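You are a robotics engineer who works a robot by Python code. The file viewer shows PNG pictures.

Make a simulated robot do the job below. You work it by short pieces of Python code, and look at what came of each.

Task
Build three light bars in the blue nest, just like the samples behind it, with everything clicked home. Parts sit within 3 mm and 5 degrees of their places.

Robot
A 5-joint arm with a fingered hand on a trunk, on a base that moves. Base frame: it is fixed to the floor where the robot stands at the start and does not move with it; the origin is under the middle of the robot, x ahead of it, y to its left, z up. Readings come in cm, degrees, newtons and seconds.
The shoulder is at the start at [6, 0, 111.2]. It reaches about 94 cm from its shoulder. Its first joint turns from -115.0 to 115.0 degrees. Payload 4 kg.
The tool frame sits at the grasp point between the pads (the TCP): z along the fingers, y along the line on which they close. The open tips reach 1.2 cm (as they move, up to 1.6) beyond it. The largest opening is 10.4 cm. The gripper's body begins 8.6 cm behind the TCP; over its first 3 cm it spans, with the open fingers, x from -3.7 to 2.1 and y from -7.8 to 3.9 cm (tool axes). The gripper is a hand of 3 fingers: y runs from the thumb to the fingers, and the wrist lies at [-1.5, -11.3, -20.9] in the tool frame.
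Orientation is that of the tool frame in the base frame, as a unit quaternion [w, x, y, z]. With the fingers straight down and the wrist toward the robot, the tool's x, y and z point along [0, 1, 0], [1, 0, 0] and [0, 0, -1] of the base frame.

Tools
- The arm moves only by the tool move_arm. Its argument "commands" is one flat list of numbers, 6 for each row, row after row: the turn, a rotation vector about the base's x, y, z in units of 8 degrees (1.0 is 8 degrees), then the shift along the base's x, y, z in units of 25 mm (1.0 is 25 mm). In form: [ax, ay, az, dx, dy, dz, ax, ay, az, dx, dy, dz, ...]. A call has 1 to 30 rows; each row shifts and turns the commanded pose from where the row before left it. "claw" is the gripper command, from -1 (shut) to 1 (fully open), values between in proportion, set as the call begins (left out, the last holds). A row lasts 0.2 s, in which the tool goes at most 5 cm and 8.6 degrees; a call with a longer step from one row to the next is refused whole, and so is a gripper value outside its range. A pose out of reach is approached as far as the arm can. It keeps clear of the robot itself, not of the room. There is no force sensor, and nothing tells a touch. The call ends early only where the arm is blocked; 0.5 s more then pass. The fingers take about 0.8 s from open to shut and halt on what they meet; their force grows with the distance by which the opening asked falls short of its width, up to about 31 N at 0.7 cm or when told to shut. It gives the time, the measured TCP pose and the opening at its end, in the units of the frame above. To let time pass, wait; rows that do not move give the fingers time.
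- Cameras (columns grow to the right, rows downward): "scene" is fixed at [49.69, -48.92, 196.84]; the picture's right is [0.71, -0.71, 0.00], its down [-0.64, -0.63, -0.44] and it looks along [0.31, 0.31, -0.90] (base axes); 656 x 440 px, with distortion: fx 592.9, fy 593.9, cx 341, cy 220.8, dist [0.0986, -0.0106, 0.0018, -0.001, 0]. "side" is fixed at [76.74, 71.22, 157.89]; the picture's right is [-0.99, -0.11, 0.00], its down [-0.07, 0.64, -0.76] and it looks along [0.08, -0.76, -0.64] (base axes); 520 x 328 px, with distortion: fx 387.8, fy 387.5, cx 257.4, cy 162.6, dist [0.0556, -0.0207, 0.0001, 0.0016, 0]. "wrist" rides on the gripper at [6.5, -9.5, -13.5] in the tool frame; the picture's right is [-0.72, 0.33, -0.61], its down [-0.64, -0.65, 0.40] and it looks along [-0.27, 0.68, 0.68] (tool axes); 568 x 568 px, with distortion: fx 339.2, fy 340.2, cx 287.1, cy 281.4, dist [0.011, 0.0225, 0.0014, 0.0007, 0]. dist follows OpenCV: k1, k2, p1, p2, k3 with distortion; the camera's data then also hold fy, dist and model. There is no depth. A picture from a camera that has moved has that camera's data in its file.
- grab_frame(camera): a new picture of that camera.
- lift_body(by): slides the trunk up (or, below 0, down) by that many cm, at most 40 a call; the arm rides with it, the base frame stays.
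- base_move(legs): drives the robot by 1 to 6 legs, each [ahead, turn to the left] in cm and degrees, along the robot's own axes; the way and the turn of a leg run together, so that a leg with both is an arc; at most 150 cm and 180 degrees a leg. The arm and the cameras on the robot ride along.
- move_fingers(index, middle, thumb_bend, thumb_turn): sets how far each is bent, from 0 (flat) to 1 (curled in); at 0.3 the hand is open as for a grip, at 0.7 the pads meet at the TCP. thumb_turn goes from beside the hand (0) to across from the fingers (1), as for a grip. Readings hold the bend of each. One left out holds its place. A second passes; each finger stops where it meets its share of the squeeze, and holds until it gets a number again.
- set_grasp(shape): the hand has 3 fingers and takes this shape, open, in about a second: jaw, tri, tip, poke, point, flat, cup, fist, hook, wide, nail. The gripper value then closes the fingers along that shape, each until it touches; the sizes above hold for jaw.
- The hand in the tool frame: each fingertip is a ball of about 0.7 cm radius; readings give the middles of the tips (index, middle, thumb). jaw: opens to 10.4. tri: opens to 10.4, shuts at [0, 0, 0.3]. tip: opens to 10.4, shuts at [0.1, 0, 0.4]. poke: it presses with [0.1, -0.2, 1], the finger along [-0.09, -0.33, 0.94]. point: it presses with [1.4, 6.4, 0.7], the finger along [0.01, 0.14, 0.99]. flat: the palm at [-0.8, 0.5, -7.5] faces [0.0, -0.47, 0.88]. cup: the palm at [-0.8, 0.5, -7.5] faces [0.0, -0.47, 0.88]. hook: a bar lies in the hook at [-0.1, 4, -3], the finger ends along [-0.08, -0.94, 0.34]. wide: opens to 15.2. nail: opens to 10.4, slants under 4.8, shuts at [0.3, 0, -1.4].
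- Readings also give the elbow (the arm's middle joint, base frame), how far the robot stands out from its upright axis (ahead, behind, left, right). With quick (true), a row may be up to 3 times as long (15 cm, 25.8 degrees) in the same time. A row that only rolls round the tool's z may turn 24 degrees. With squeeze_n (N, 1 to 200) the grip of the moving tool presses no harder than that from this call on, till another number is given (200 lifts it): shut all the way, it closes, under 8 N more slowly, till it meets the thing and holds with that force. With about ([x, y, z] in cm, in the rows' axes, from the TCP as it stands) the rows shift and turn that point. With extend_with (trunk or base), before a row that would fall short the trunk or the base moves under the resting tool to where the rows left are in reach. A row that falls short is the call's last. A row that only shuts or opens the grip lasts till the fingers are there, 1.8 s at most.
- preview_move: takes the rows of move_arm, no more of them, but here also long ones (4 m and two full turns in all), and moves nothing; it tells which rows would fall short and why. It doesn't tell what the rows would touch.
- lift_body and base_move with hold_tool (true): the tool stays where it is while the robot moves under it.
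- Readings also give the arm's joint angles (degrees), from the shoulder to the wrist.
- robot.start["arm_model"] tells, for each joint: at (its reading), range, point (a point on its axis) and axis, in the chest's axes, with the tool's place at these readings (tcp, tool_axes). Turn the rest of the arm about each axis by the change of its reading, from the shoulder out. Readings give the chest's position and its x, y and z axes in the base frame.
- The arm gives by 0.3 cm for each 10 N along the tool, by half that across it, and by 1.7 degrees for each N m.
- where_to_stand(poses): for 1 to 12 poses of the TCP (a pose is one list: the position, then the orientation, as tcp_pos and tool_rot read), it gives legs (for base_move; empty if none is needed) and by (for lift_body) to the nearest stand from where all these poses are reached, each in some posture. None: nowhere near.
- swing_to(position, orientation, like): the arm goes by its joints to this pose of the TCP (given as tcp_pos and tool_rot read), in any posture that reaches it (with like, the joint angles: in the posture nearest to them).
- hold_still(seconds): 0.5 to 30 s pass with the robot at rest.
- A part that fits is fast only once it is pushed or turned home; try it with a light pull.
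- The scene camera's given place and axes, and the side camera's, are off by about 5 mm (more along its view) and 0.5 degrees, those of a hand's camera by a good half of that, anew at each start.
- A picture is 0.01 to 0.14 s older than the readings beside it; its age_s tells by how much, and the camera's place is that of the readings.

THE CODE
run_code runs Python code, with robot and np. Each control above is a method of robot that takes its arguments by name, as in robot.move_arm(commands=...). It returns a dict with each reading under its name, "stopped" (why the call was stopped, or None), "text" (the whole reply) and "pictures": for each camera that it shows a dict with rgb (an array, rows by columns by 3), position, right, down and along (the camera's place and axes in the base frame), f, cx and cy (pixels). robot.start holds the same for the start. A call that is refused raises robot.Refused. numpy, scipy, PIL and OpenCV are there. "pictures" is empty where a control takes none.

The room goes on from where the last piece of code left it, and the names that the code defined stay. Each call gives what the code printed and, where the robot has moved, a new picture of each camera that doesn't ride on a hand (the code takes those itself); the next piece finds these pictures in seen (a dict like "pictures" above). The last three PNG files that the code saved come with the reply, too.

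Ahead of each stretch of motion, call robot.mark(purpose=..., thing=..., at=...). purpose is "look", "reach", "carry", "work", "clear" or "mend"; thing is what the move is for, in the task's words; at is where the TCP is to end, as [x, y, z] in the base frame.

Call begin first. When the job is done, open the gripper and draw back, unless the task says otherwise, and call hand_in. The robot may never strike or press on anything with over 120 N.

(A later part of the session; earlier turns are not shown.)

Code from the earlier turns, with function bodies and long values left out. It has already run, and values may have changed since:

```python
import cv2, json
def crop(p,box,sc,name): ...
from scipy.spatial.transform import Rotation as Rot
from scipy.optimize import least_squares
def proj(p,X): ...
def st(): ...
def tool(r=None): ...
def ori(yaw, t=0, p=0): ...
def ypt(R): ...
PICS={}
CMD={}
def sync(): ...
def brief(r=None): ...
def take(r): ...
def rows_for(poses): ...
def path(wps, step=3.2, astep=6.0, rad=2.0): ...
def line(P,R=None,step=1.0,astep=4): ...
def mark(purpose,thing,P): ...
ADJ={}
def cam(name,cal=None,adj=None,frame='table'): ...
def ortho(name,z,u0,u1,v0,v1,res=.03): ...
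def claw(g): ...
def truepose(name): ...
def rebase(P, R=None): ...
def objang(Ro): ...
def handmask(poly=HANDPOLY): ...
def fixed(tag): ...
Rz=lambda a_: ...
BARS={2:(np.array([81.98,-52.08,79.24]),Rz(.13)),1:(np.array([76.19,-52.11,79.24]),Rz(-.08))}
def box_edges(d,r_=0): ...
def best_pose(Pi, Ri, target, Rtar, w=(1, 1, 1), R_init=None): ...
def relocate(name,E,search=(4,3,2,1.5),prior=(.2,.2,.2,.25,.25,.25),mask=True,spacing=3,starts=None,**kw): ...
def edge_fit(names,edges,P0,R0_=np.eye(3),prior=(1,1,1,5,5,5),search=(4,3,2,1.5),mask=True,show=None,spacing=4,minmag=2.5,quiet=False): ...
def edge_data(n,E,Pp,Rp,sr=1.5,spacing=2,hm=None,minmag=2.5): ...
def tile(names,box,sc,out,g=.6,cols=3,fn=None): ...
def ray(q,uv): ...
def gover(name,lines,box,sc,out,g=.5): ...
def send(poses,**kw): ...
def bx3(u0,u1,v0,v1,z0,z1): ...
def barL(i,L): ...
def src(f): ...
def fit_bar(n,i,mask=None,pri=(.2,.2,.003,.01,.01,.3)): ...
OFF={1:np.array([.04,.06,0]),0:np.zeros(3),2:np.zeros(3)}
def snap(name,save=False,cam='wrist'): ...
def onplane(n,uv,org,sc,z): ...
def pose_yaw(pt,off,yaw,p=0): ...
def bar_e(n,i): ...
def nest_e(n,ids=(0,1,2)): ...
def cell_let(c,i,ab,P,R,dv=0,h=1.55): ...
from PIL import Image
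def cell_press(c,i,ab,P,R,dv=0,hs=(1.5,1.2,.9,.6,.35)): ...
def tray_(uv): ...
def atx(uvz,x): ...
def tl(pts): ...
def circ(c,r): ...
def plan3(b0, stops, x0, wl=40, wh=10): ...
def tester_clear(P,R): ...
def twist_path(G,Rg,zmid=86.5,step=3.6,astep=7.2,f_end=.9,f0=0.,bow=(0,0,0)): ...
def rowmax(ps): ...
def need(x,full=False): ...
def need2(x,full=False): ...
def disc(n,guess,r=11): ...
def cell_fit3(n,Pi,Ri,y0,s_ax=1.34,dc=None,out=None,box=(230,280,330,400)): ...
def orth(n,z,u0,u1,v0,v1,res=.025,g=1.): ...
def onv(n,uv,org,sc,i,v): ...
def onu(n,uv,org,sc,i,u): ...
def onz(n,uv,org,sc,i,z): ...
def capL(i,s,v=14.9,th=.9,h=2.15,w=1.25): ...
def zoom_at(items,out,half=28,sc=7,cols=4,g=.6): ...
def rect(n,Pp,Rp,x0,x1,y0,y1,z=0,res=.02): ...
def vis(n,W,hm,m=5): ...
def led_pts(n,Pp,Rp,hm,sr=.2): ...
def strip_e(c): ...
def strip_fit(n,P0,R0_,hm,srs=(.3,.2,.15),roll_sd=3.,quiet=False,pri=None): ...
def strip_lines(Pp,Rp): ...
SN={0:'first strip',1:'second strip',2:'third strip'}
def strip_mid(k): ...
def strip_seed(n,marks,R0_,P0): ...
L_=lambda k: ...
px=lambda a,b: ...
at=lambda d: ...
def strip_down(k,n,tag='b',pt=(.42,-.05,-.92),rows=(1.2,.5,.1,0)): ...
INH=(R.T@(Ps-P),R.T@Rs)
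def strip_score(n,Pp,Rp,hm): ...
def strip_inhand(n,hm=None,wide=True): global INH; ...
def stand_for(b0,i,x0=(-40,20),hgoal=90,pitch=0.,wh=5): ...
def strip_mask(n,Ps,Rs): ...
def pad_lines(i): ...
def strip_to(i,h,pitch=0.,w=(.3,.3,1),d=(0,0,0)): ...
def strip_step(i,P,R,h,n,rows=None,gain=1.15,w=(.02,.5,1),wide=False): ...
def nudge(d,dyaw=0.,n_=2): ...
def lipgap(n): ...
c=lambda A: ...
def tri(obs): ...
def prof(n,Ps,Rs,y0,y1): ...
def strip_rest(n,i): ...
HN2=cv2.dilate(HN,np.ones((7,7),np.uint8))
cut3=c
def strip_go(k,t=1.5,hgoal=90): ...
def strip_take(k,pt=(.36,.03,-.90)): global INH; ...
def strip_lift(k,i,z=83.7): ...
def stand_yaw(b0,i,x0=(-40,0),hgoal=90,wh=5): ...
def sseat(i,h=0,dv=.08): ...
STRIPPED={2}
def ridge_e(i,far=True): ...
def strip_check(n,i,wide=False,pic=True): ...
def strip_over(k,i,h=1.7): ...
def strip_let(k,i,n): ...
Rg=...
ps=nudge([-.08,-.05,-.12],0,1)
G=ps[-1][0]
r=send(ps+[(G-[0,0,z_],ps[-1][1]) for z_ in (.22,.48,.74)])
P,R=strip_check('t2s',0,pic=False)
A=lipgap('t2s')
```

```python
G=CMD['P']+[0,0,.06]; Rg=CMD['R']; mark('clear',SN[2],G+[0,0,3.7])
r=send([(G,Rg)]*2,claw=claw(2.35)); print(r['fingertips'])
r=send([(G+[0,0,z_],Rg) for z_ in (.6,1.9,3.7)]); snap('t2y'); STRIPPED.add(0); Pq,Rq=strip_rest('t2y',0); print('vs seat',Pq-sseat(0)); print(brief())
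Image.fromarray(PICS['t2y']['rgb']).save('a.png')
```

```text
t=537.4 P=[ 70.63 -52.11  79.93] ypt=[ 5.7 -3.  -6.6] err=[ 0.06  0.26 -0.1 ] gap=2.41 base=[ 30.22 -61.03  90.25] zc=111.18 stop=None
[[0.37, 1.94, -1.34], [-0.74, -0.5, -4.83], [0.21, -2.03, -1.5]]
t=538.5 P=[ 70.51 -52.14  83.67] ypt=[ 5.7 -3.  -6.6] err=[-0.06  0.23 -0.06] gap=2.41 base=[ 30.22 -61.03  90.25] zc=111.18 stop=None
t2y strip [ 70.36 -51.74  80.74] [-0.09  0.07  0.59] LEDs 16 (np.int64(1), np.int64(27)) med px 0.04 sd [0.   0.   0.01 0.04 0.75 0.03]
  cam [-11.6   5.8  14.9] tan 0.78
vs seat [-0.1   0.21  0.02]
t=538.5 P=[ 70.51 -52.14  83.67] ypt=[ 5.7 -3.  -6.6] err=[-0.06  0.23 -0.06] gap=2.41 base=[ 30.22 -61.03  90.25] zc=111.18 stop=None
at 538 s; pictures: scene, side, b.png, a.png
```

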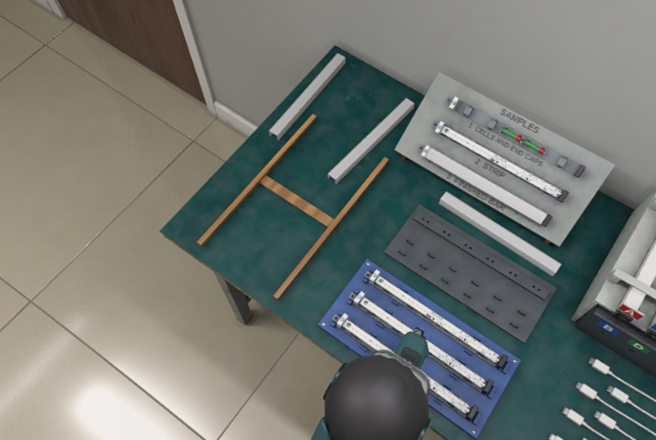

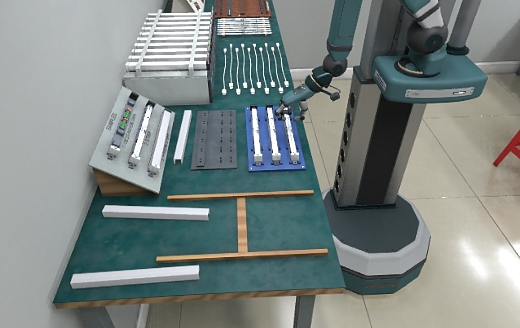

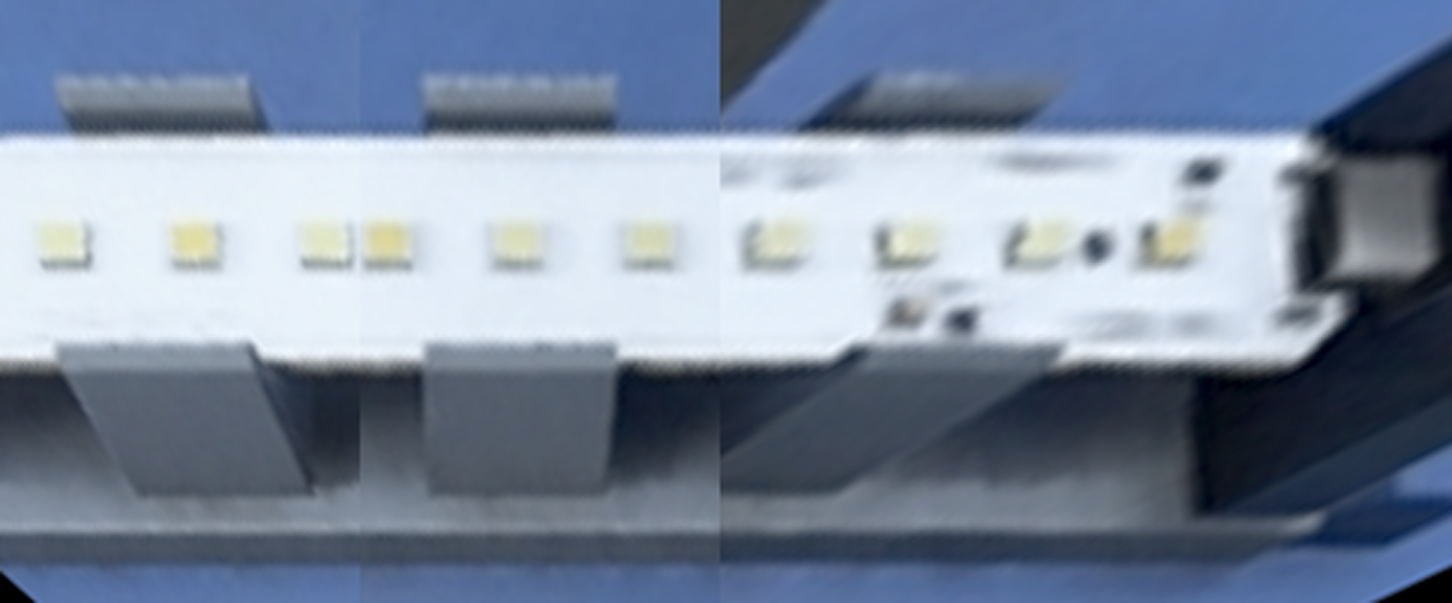

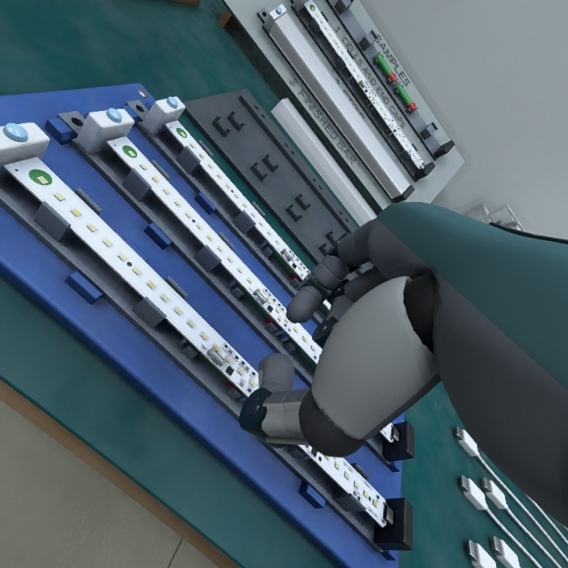

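```python
fixed('n11')
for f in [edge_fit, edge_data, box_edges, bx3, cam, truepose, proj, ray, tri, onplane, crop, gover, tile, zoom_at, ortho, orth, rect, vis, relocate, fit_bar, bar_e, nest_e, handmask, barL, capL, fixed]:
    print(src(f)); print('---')
print(BARS); print(OFF)
```

```text
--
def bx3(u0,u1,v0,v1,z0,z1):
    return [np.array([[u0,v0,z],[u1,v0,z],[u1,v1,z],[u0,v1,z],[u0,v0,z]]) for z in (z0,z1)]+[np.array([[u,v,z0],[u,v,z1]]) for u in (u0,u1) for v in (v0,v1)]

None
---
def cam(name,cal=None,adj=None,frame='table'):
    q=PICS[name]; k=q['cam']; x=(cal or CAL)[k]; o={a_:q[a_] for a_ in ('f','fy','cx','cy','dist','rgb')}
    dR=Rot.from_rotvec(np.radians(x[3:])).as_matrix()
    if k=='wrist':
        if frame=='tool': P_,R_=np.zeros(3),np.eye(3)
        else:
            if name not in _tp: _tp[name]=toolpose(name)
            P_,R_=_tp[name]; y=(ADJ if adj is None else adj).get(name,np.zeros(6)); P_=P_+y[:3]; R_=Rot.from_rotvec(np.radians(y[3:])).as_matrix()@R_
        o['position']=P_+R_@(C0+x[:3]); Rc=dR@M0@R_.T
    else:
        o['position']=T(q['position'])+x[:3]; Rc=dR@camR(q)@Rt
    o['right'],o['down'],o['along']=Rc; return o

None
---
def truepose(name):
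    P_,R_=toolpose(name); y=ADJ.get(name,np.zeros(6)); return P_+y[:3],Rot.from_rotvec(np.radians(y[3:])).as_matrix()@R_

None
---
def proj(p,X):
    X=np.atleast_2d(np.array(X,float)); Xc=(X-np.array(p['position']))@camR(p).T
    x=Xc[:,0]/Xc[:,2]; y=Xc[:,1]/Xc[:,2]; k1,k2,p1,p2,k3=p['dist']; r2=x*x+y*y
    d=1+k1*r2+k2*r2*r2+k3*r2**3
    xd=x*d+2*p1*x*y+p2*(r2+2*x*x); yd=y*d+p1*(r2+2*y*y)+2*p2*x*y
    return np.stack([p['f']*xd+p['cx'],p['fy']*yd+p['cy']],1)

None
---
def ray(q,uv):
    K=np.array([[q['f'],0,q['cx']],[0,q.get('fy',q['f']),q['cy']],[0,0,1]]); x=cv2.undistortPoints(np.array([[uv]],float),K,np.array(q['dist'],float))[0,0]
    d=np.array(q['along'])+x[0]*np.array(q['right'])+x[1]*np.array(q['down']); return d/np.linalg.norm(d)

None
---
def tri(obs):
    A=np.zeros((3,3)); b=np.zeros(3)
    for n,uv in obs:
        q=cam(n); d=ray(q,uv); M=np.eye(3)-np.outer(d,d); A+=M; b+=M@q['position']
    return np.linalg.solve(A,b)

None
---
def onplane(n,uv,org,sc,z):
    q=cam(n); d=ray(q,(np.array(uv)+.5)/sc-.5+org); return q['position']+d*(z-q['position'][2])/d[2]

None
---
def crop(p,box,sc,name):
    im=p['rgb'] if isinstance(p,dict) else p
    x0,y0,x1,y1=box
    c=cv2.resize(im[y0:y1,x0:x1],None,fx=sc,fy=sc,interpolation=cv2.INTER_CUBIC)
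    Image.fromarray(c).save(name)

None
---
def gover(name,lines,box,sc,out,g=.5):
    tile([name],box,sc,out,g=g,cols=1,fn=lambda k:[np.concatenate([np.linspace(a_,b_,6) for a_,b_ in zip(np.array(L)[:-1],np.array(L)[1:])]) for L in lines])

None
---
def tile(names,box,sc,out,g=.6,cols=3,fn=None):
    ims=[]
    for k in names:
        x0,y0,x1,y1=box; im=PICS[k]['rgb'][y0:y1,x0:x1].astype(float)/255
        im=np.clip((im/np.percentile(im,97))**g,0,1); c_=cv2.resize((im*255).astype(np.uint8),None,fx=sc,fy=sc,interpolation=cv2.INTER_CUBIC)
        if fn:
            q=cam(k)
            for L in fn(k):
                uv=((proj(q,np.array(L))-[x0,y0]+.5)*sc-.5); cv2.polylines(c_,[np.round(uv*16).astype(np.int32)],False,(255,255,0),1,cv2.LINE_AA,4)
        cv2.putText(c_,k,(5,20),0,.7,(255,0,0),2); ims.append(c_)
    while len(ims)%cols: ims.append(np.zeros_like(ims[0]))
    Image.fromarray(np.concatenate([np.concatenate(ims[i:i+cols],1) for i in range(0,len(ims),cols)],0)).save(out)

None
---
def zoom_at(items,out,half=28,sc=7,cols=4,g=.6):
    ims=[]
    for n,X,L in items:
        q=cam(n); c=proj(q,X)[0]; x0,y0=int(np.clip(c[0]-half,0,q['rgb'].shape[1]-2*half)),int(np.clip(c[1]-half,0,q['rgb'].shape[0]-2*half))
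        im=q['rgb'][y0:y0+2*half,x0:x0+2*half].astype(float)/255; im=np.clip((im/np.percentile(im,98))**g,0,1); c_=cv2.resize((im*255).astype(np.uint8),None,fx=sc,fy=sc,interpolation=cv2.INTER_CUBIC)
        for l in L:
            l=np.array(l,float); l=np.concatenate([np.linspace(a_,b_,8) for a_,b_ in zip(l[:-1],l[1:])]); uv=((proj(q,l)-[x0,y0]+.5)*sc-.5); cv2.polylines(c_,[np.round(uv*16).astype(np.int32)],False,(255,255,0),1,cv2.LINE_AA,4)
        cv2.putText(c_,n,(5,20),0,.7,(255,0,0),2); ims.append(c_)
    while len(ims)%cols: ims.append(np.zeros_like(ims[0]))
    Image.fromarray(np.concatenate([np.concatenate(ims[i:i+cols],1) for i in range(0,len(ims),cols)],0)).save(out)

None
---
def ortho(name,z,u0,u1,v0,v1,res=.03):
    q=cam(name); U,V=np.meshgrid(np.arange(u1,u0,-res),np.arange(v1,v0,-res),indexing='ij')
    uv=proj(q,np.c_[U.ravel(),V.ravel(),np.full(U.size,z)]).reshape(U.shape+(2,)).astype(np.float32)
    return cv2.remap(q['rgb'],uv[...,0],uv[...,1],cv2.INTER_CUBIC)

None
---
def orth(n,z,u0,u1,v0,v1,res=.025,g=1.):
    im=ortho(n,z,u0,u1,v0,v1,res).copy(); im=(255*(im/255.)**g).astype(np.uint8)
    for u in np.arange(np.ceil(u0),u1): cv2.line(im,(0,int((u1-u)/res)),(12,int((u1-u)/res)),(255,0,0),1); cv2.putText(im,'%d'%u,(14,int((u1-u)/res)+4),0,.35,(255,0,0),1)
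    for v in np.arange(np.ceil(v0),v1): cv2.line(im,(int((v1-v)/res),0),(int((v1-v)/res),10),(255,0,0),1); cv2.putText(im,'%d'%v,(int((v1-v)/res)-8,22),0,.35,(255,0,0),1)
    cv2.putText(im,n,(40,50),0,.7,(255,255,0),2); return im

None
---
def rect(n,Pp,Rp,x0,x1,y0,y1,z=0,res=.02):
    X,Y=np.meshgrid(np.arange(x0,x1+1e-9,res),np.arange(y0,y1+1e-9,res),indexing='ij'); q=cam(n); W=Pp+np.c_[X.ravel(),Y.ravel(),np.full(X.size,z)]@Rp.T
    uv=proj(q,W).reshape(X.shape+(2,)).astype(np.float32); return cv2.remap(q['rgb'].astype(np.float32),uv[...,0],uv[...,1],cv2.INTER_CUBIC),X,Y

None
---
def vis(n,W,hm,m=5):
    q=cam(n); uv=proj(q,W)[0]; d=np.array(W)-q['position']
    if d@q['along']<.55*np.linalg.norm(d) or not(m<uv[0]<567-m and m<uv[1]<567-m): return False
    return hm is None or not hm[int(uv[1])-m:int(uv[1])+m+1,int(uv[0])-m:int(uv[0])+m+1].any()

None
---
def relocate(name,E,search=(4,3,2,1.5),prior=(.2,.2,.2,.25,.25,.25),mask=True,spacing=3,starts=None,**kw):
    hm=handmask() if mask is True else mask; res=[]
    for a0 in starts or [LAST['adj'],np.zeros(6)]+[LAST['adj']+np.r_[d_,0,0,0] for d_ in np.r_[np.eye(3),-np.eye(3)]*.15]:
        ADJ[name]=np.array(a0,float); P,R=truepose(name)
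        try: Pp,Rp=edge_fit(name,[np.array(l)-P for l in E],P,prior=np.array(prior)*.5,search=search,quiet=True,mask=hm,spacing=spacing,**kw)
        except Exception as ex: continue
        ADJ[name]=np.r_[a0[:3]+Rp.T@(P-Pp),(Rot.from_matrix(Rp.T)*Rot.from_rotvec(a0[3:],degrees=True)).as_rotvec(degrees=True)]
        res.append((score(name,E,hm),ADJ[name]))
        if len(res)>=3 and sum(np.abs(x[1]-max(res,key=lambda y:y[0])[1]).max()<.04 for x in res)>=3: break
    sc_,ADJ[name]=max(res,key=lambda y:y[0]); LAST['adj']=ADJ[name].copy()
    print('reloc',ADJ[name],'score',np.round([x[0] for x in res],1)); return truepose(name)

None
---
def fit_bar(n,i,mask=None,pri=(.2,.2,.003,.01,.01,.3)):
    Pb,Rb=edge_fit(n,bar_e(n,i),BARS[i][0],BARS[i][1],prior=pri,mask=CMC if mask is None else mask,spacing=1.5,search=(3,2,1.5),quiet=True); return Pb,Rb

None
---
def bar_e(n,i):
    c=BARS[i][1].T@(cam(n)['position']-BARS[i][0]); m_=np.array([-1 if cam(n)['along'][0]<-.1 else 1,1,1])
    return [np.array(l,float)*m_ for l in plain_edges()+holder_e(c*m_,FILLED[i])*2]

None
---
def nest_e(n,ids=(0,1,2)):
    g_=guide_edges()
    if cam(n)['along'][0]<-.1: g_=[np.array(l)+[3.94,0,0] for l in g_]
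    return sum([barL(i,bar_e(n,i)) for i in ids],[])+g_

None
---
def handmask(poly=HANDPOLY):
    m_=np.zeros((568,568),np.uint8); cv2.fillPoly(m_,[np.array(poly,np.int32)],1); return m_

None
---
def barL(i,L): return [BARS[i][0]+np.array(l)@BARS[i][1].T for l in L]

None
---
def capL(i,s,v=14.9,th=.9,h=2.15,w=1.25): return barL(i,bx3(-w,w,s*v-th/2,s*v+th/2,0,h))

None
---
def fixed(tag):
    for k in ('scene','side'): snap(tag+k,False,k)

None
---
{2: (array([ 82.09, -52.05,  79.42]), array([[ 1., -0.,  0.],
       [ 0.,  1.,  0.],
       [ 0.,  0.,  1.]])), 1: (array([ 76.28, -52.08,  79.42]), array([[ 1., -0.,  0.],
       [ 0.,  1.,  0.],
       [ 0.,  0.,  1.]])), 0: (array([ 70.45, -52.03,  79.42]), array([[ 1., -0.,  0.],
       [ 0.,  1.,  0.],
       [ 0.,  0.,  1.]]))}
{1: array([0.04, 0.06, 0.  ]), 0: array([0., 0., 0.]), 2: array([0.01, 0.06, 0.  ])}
at 538 s; pictures: none, as the robot has not moved
```

```python
tile(['s_e','s_g','t0a','t0g','t0k','t0o'],(0,0,568,568),1,'a.png',g=1,cols=3)
tile(['t1a','t1h','t2a','t2h','t0p','p4f'],(0,0,568,568),1,'b.png',g=1,cols=3)
```

```text
at 538 s; pictures: a.png, b.png
```

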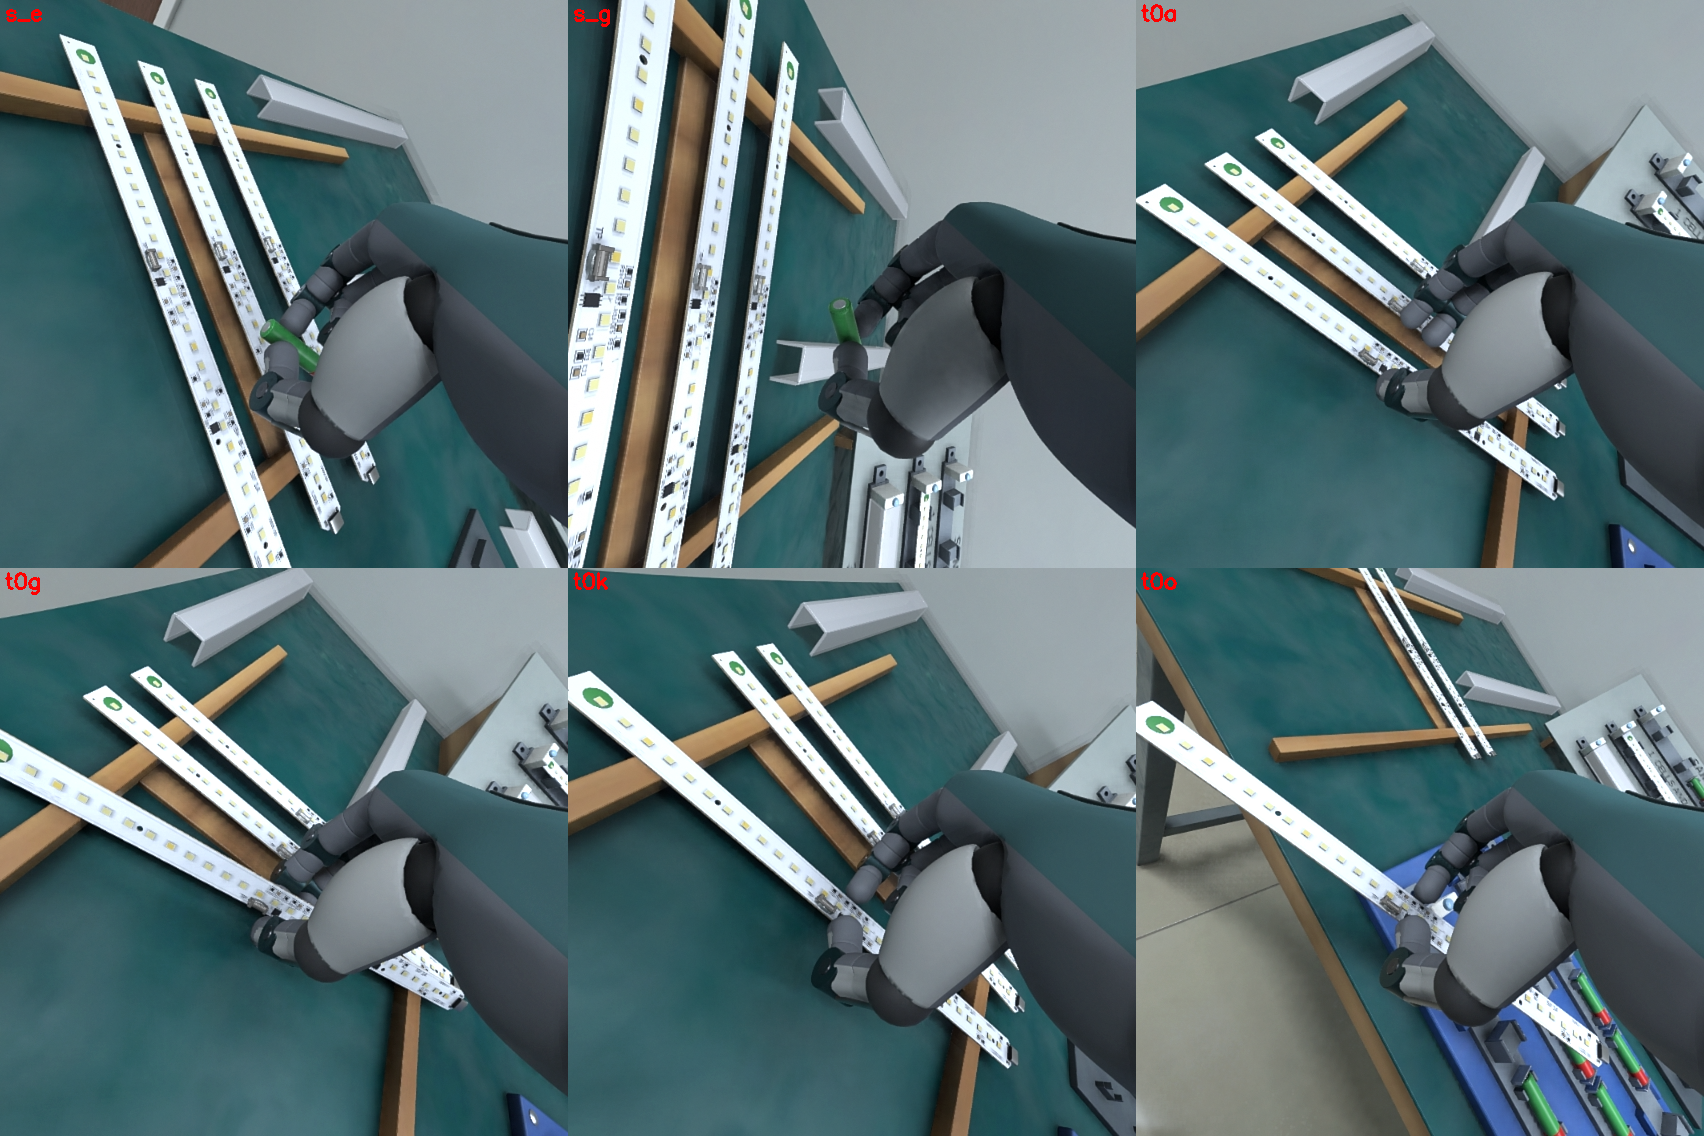

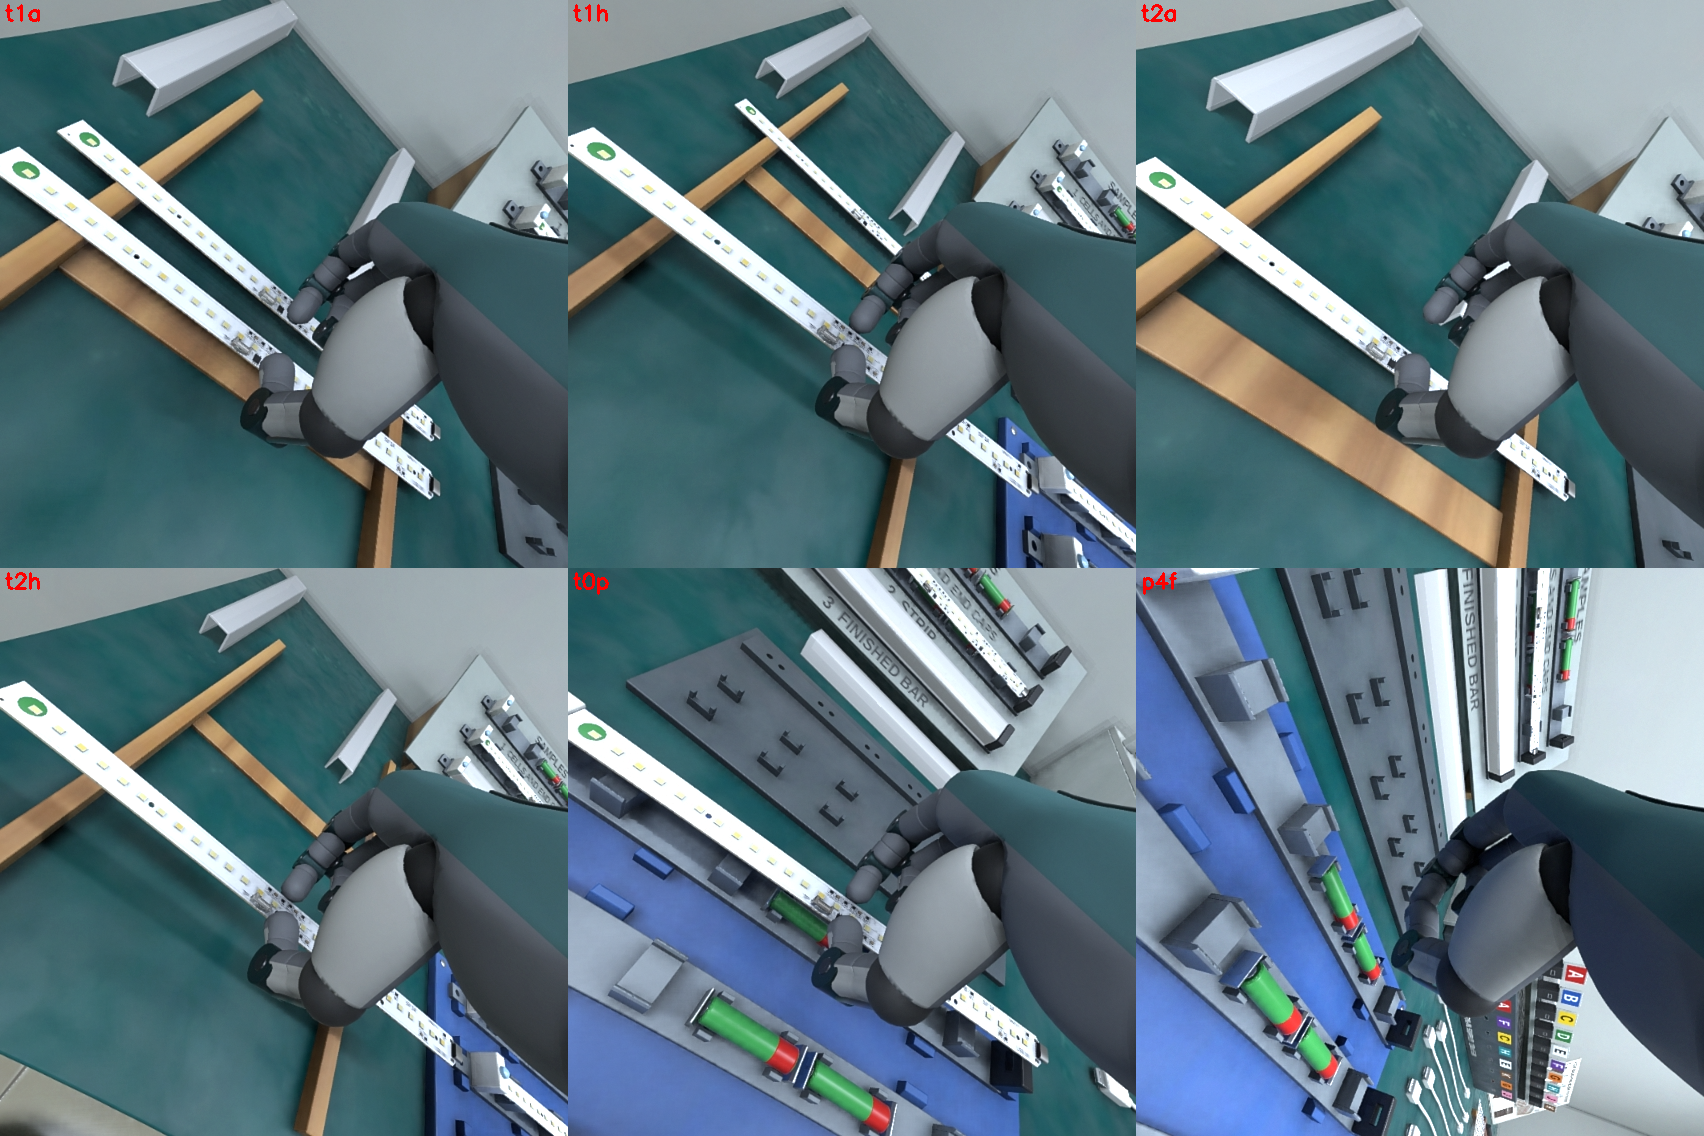

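```python
def cropg(n,box,sc,g=1.):
    x0,y0,x1,y1=box; im=PICS[n]['rgb'][y0:y1,x0:x1]; return cv2.resize((255*(im/255.)**g).astype(np.uint8),None,fx=sc,fy=sc,interpolation=cv2.INTER_CUBIC)
A=np.concatenate([cropg('t2a',(60,55,150,150),9),cropg('s_g',(195,315,285,410),9)],1); Image.fromarray(A).save('a.png')
A=np.concatenate([cropg('s_e',(485,490,568,568),9),cropg('t1a',(105,42,188,120),9)],1); Image.fromarray(A).save('b.png')
```

```text
at 538 s; pictures: a.png, b.png
```

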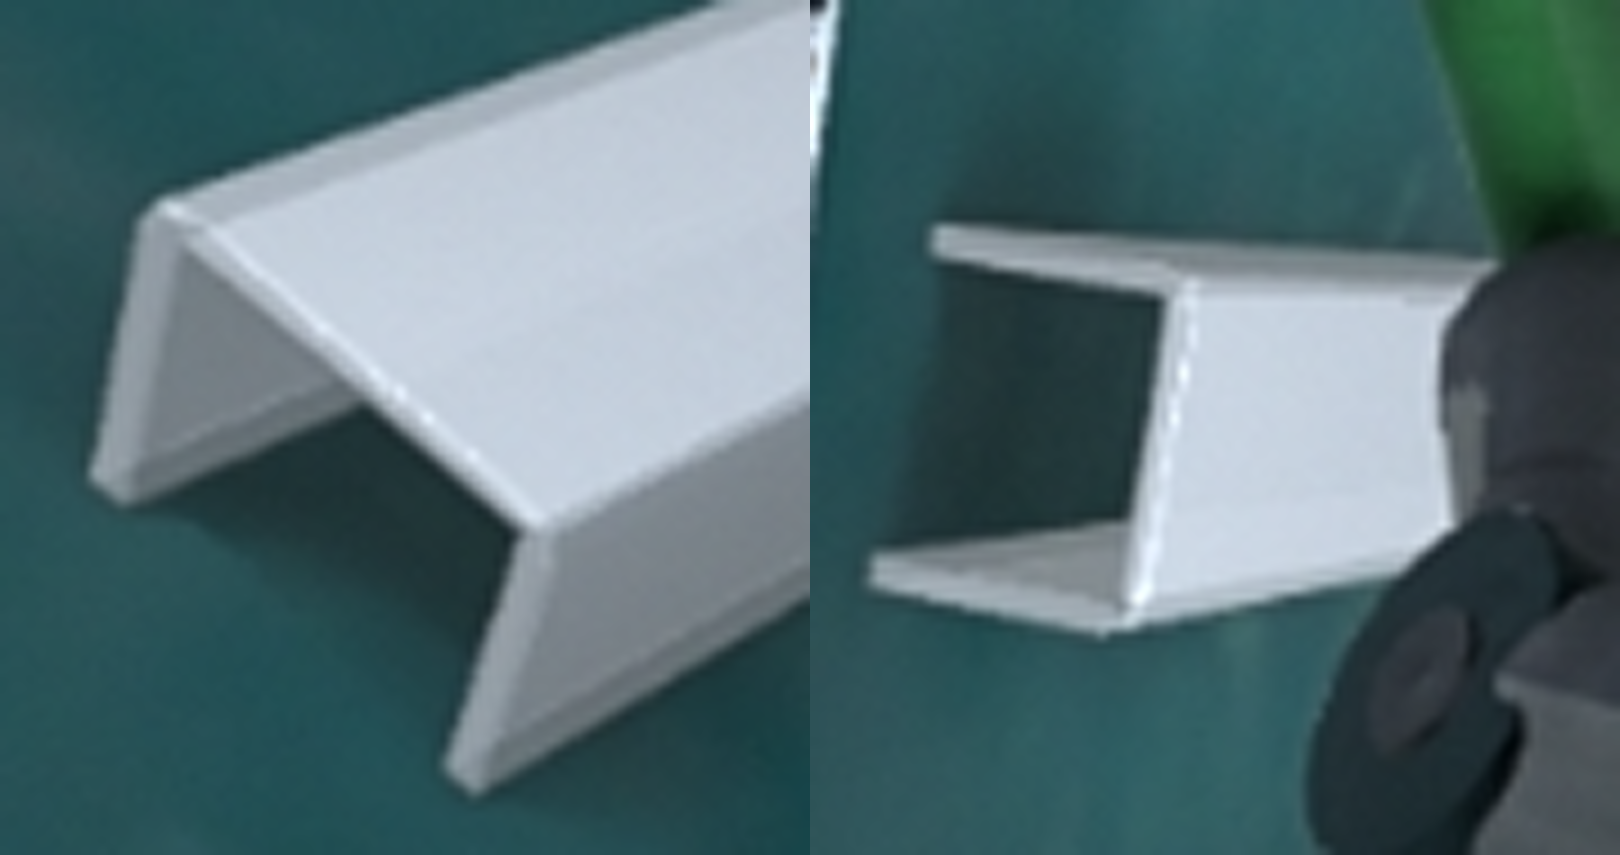

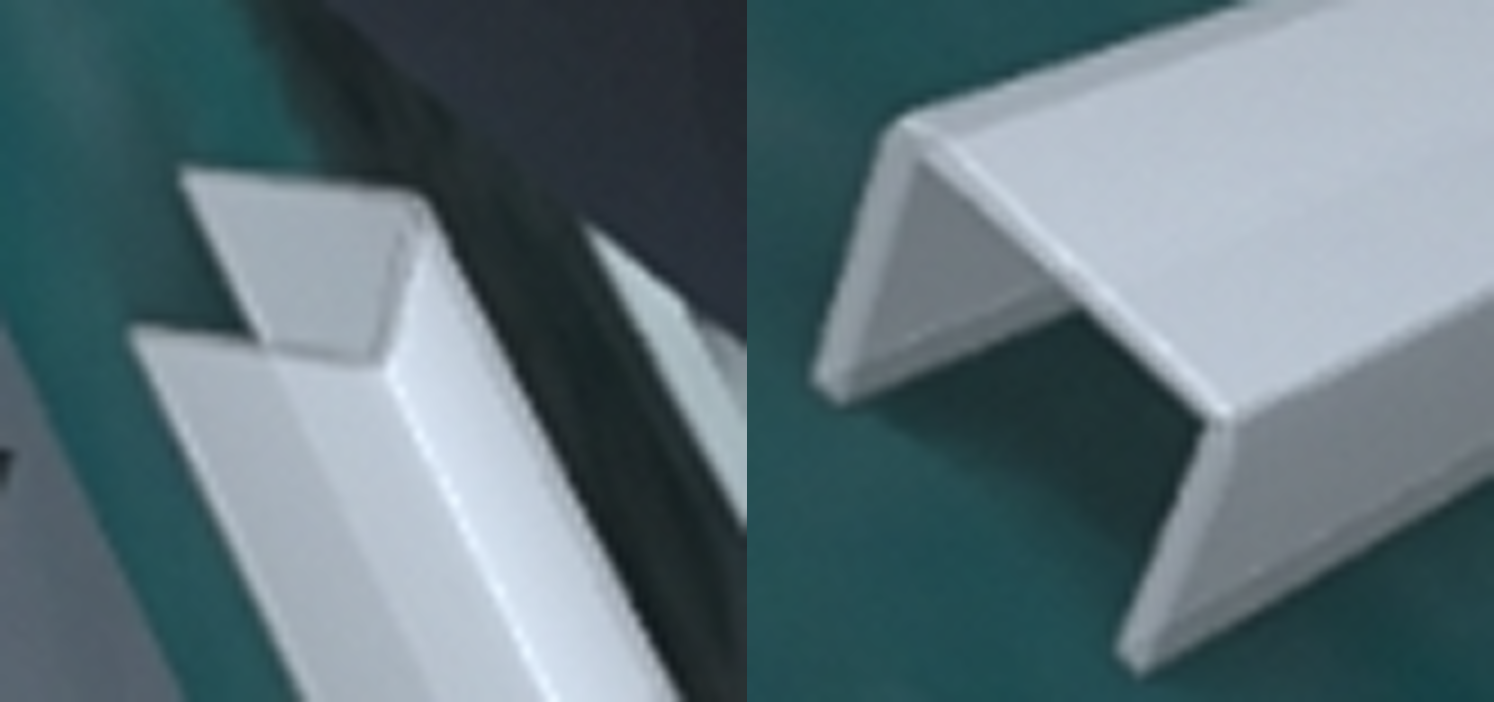

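```python
ZT=77.95
for n,org,pts in (('t2a',(60,55),[(88,482),(128,505),(443,772),(477,798)]),('t1a',(105,42),[(810-747,385),(843-747,408),(1113-747,655),(1140-747,678)]),('s_g',(195,315),[(931-810,226),(929-810,255),(872-810,556),(868-810,585)]),('s_e',(485,490),[(182,166),(178,180),(131,325),(128,338)])):
    W=np.array([onplane(n,p,org,9,ZT) for p in pts]); print(n,W.round(2).tolist(),'outer',np.linalg.norm(W[0]-W[3]).round(2),'inner',np.linalg.norm(W[1]-W[2]).round(2), ADJ.get(n))
ims=[orth('n11scene',ZT+2.05,90,130,-25,10,.05),orth('n11side',ZT+2.05,90,130,-25,10,.05)]
Image.fromarray(np.concatenate(ims,1)).save('a.png')
ims=[orth('n11scene',ZT+2.05,98,120,-72,-33,.05),orth('n11side',ZT+2.05,98,120,-72,-33,.05)]
Image.fromarray(np.concatenate(ims,1)).save('b.png')
```

```text
t2a [[98.2, 4.3, 77.95], [98.27, 4.1, 77.95], [98.26, 1.92, 77.95], [98.27, 1.69, 77.95]] outer 2.62 inner 2.18 None
t1a [[98.09, 4.29, 77.95], [98.15, 4.08, 77.95], [98.15, 1.91, 77.95], [98.16, 1.7, 77.95]] outer 2.6 inner 2.17 None
s_g [[96.84, -13.98, 77.95], [96.87, -14.2, 77.95], [96.62, -16.36, 77.95], [96.62, -16.57, 77.95]] outer 2.6 inner 2.18 [ 0.02  0.09  0.01  0.03 -0.17  0.02]
s_e [[108.82, -38.54, 77.95], [108.61, -38.54, 77.95], [106.4, -38.46, 77.95], [106.24, -38.47, 77.95]] outer 2.59 inner 2.21 [-0.02 -0.05  0.   -0.05 -0.05 -0.  ]
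at 538 s; pictures: a.png, b.png
```

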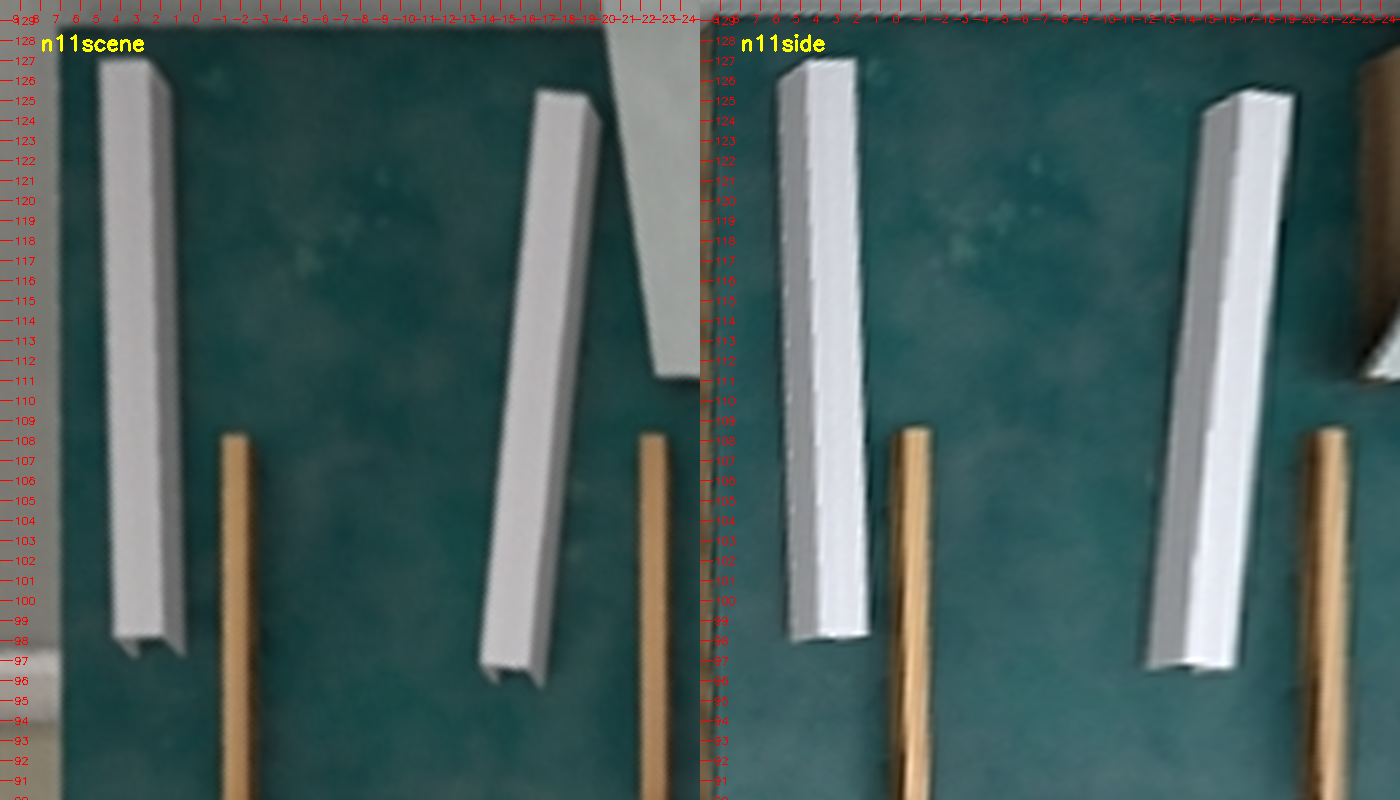

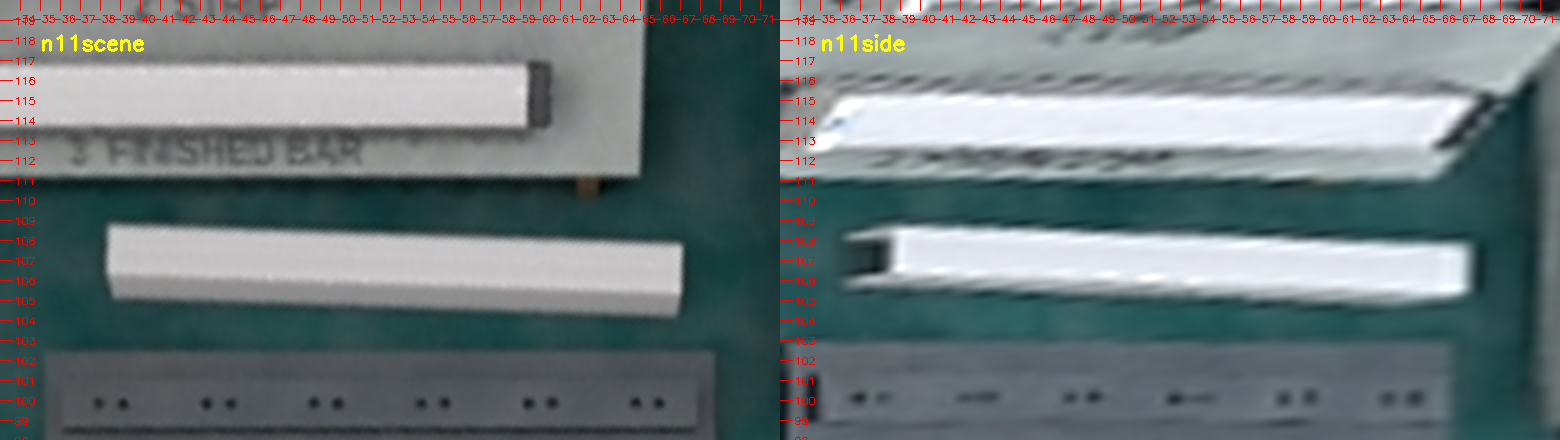

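```python
CV=dict(W=2.6,L=28.8,H=2.05,t=.2,ch=.08)
def cov_e(cpos,W=None,L=None,H=None,ends=(1,-1),inner=True):
    # silhouette edges of the U channel seen from cpos (cover frame: x across, y along, z up from its lower edges)
    W=W or CV['W'];L=L or CV['L'];H=H or CV['H']; w=W/2; l=L/2; t_=CV['t']; ch=CV['ch']; E=[]; cx,cy,cz=cpos
    for s in (1,-1):
        if s*cx>w: E.append([[s*w,-l+.3,0],[s*w,l-.3,0]])
        else:
            k=abs(cx-s*w)/max(cz-H,.1); E.append([[s*(w-ch*(k>1)),-l+.3,H-ch*(k<=1)],[s*(w-ch*(k>1)),l-.3,H-ch*(k<=1)]])
    for e in ends:
        if e*cy>l:
            E.append([[-w+t_+.1,e*l,H-t_],[w-t_-.1,e*l,H-t_]]) if cz-H>1.2*(e*cy-l)*0+0 and False else None
        else: E.append([[-w+.2,e*l,H],[w-.2,e*l,H]])
        for s in (1,-1):
            if (s*cx>w)!=(e*cy>l): E.append([[s*w,e*l,.15],[s*w,e*l,H-.2]])
            if e*cy>l and s*cx>w-t_: E.append([[s*(w-t_),e*l,.15],[s*(w-t_),e*l,H-.4]])
    return E
COV={0:(np.array([107.15,-52.85,ZT]),Rz(-1.8)),1:(np.array([111.05,-16.6,ZT]),Rz(84.5)),2:(np.array([112.65,3.35,ZT]),Rz(91.3))}
CN={0:['s_e','t0p','t0y','t1p','t1y','t2p','t2y','t2o','t1o','n11scene','n11side'],1:['s_g','t0o','t1h','t2h','t1a','t2a','t0a','t0k','n11scene','n11side'],2:['s_e','s_g','t0a','t0g','t0k','t1a','t1h','t2a','t2h','n11scene','n11side']}
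for k in range(3):
    for n in CN[k]:
        try:
            Pp,Rp=edge_fit(n,cov_e,COV[k][0],COV[k][1],prior=(.5,.5,.003,.01,.01,1),mask=HN2,spacing=1.5,search=(4,3,2,1.5),quiet=True); print(k,n,Pp.round(2),objang(Rp).round(2),n in ADJ)
        except Exception as e: print(k,n,'x',e)
```

```text
0 s_e [107.41 -53.    77.95] [-0.79  0.   -0.  ] True
0 t0p [106.9  -52.9   77.95] [-1.86  0.   -0.  ] True
0 t0y [107.05 -52.87  77.95] [-1.96  0.   -0.  ] True
0 t1p [107.34 -52.77  77.95] [-2.19  0.   -0.  ] True
0 t1y [106.99 -52.74  77.95] [-2.18  0.   -0.  ] True
0 t2p [107.4  -52.77  77.95] [-1.9  0.  -0. ] True
0 t2y [106.94 -52.75  77.95] [-1.98  0.   -0.  ] True
0 t2o [107.06 -52.79  77.95] [-2.04  0.   -0.  ] False
0 t1o [107.14 -52.83  77.95] [-2.16  0.   -0.  ] False
0 n11scene [107.07 -52.71  77.95] [-1.92 -0.   -0.  ] False
0 n11side [107.07 -52.96  77.95] [-1.8 -0.  -0. ] False
1 s_g [110.95 -16.73  77.95] [84.14 -0.    0.  ] True
1 t0o [110.84 -16.66  77.95] [84.08  0.    0.  ] False
1 t1h [111.04 -16.68  77.95] [84.25 -0.    0.  ] False
1 t2h [110.83 -16.58  77.95] [84.32 -0.    0.  ] False
1 t1a [111.1  -16.68  77.95] [84.29  0.   -0.  ] False
1 t2a [111.2  -16.71  77.95] [84.12 -0.   -0.  ] False
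1 t0a [111.48 -16.73  77.95] [84.2 -0.  -0. ] False
1 t0k [111.43 -16.78  77.95] [84.1 -0.  -0. ] False
1 n11scene [111.05 -16.64  77.95] [84.26 -0.   -0.  ] False
1 n11side [111.06 -16.9   77.95] [84.06  0.   -0.  ] False
2 s_e [112.63   3.43  77.95] [91.15  0.   -0.  ] True
2 s_g [112.68   3.42  77.95] [91.17  0.    0.  ] True
2 t0a [112.75   3.44  77.95] [91.27 -0.    0.  ] False
2 t0g [112.6    3.26  77.95] [91.34  0.    0.  ] False
2 t0k [112.81   3.38  77.95] [91.19 -0.    0.  ] False
2 t1a [112.56   3.37  77.95] [91.38 -0.    0.  ] False
2 t1h [112.65   3.35  77.95] [91.28 -0.   -0.  ] False
2 t2a [112.65   3.33  77.95] [91.25 -0.    0.  ] False
2 t2h [112.44   3.36  77.95] [91.35  0.   -0.  ] False
2 n11scene [112.58   3.44  77.95] [91.47 -0.   -0.  ] False
2 n11side [112.63   3.17  77.95] [91.3  0.   0. ] False
at 538 s; pictures: none, as the robot has not moved
```

```python
COV={0:(np.array([107.08,-52.8,ZT]),Rz(-1.95)),1:(np.array([111.0,-16.7,ZT]),Rz(84.2)),2:(np.array([112.63,3.37,ZT]),Rz(91.27))}
A=np.concatenate([cropg('s_g',(280,450,360,540),9),cropg('t0p',(385,120,465,210),9)],1); Image.fromarray(A).save('a.png')
def par_fit(items,x0,efun,prior,search=(2.5,1.5,1.2),hm=HN2):
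    # items: (name,k); efun(x,k,name)->(P,R,edge function)
    x=np.array(x0,float)
    for sr in search:
        D=[]
        for n,k in items:
            Pp,Rp,ef=efun(x,k,n); cpos=Rp.T@(cam(n)['position']-Pp); E=ef(cpos)
            for j,l in enumerate(E):
                try: q,X,U,N=edge_data(n,[l],Pp,Rp,sr,1.,hm if PICS[n]['cam']=='wrist' else None)
                except Exception: continue
                if len(X): l=np.array(l,float); D.append((n,k,j,cpos,q,np.linalg.norm(X-l[0],axis=1)/np.linalg.norm(l[1]-l[0]),U,N,min(1,np.sqrt(25/len(X)))))
        def f(x):
            out=[]
            for n,k,j,cpos,q,s,U,N,w in D:
                Pp,Rp,ef=efun(x,k,n); l=np.array(ef(cpos)[j],float); out.append(w*((proj(q,Pp+(l[0]+s[:,None]*(l[1]-l[0]))@Rp.T)-U)*N).sum(1))
            return np.concatenate(out+[(x-x0)/np.array(prior)*.3])
        x=least_squares(f,x,loss='cauchy',f_scale=.5).x
    return x
for n,k in [('n11scene',0),('n11scene',1),('n11scene',2),('n10scene',0),('n10scene',1),('n10scene',2),('n11side',1),('n11side',2),('t2y',0),('t2a',2),('t1a',2),('s_g',2),('s_e',2),('t0o',1)]:
    x=par_fit([(n,k)],[0,0,0,28.8,2.05,2.6],lambda x,k,n:(COV[k][0]+[x[0],x[1],0],Rz(x[2])@COV[k][1],lambda cp:cov_e(cp,L=x[3],H=x[4],W=x[5])),(.5,.5,1,.5,.3,.02)); print(n,k,x.round(2))
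```

```text
n11scene 0 [ 0.02  0.09  0.03 28.74  1.95  2.6 ]
n11scene 1 [ 0.08  0.08  0.07 28.88  1.97  2.58]
n11scene 2 [-0.06  0.07  0.24 28.93  2.04  2.58]
n10scene 0 [ 0.02  0.09  0.03 28.74  1.95  2.6 ]
n10scene 1 [ 0.08  0.07  0.07 28.88  1.97  2.58]
n10scene 2 [-0.06  0.07  0.24 28.93  2.04  2.58]
n11side 1 [ 0.09 -0.22 -0.14 28.71  2.03  2.59]
n11side 2 [ 0.03 -0.21  0.01 28.78  2.01  2.59]
t2y 0 [-0.2   0.04 -0.09 28.82  2.09  2.59]
t2a 2 [-0.07 -0.06  0.01 28.74  2.12  2.57]
t1a 2 [-0.17 -0.03  0.13 28.74  2.12  2.58]
s_g 2 [ 0.14  0.05  0.02 29.1   2.07  2.58]
s_e 2 [-0.06  0.04 -0.06 28.76  2.09  2.58]
t0o 1 [-0.24  0.04 -0.13 28.64  2.06  2.58]
at 538 s; pictures: a.png
```

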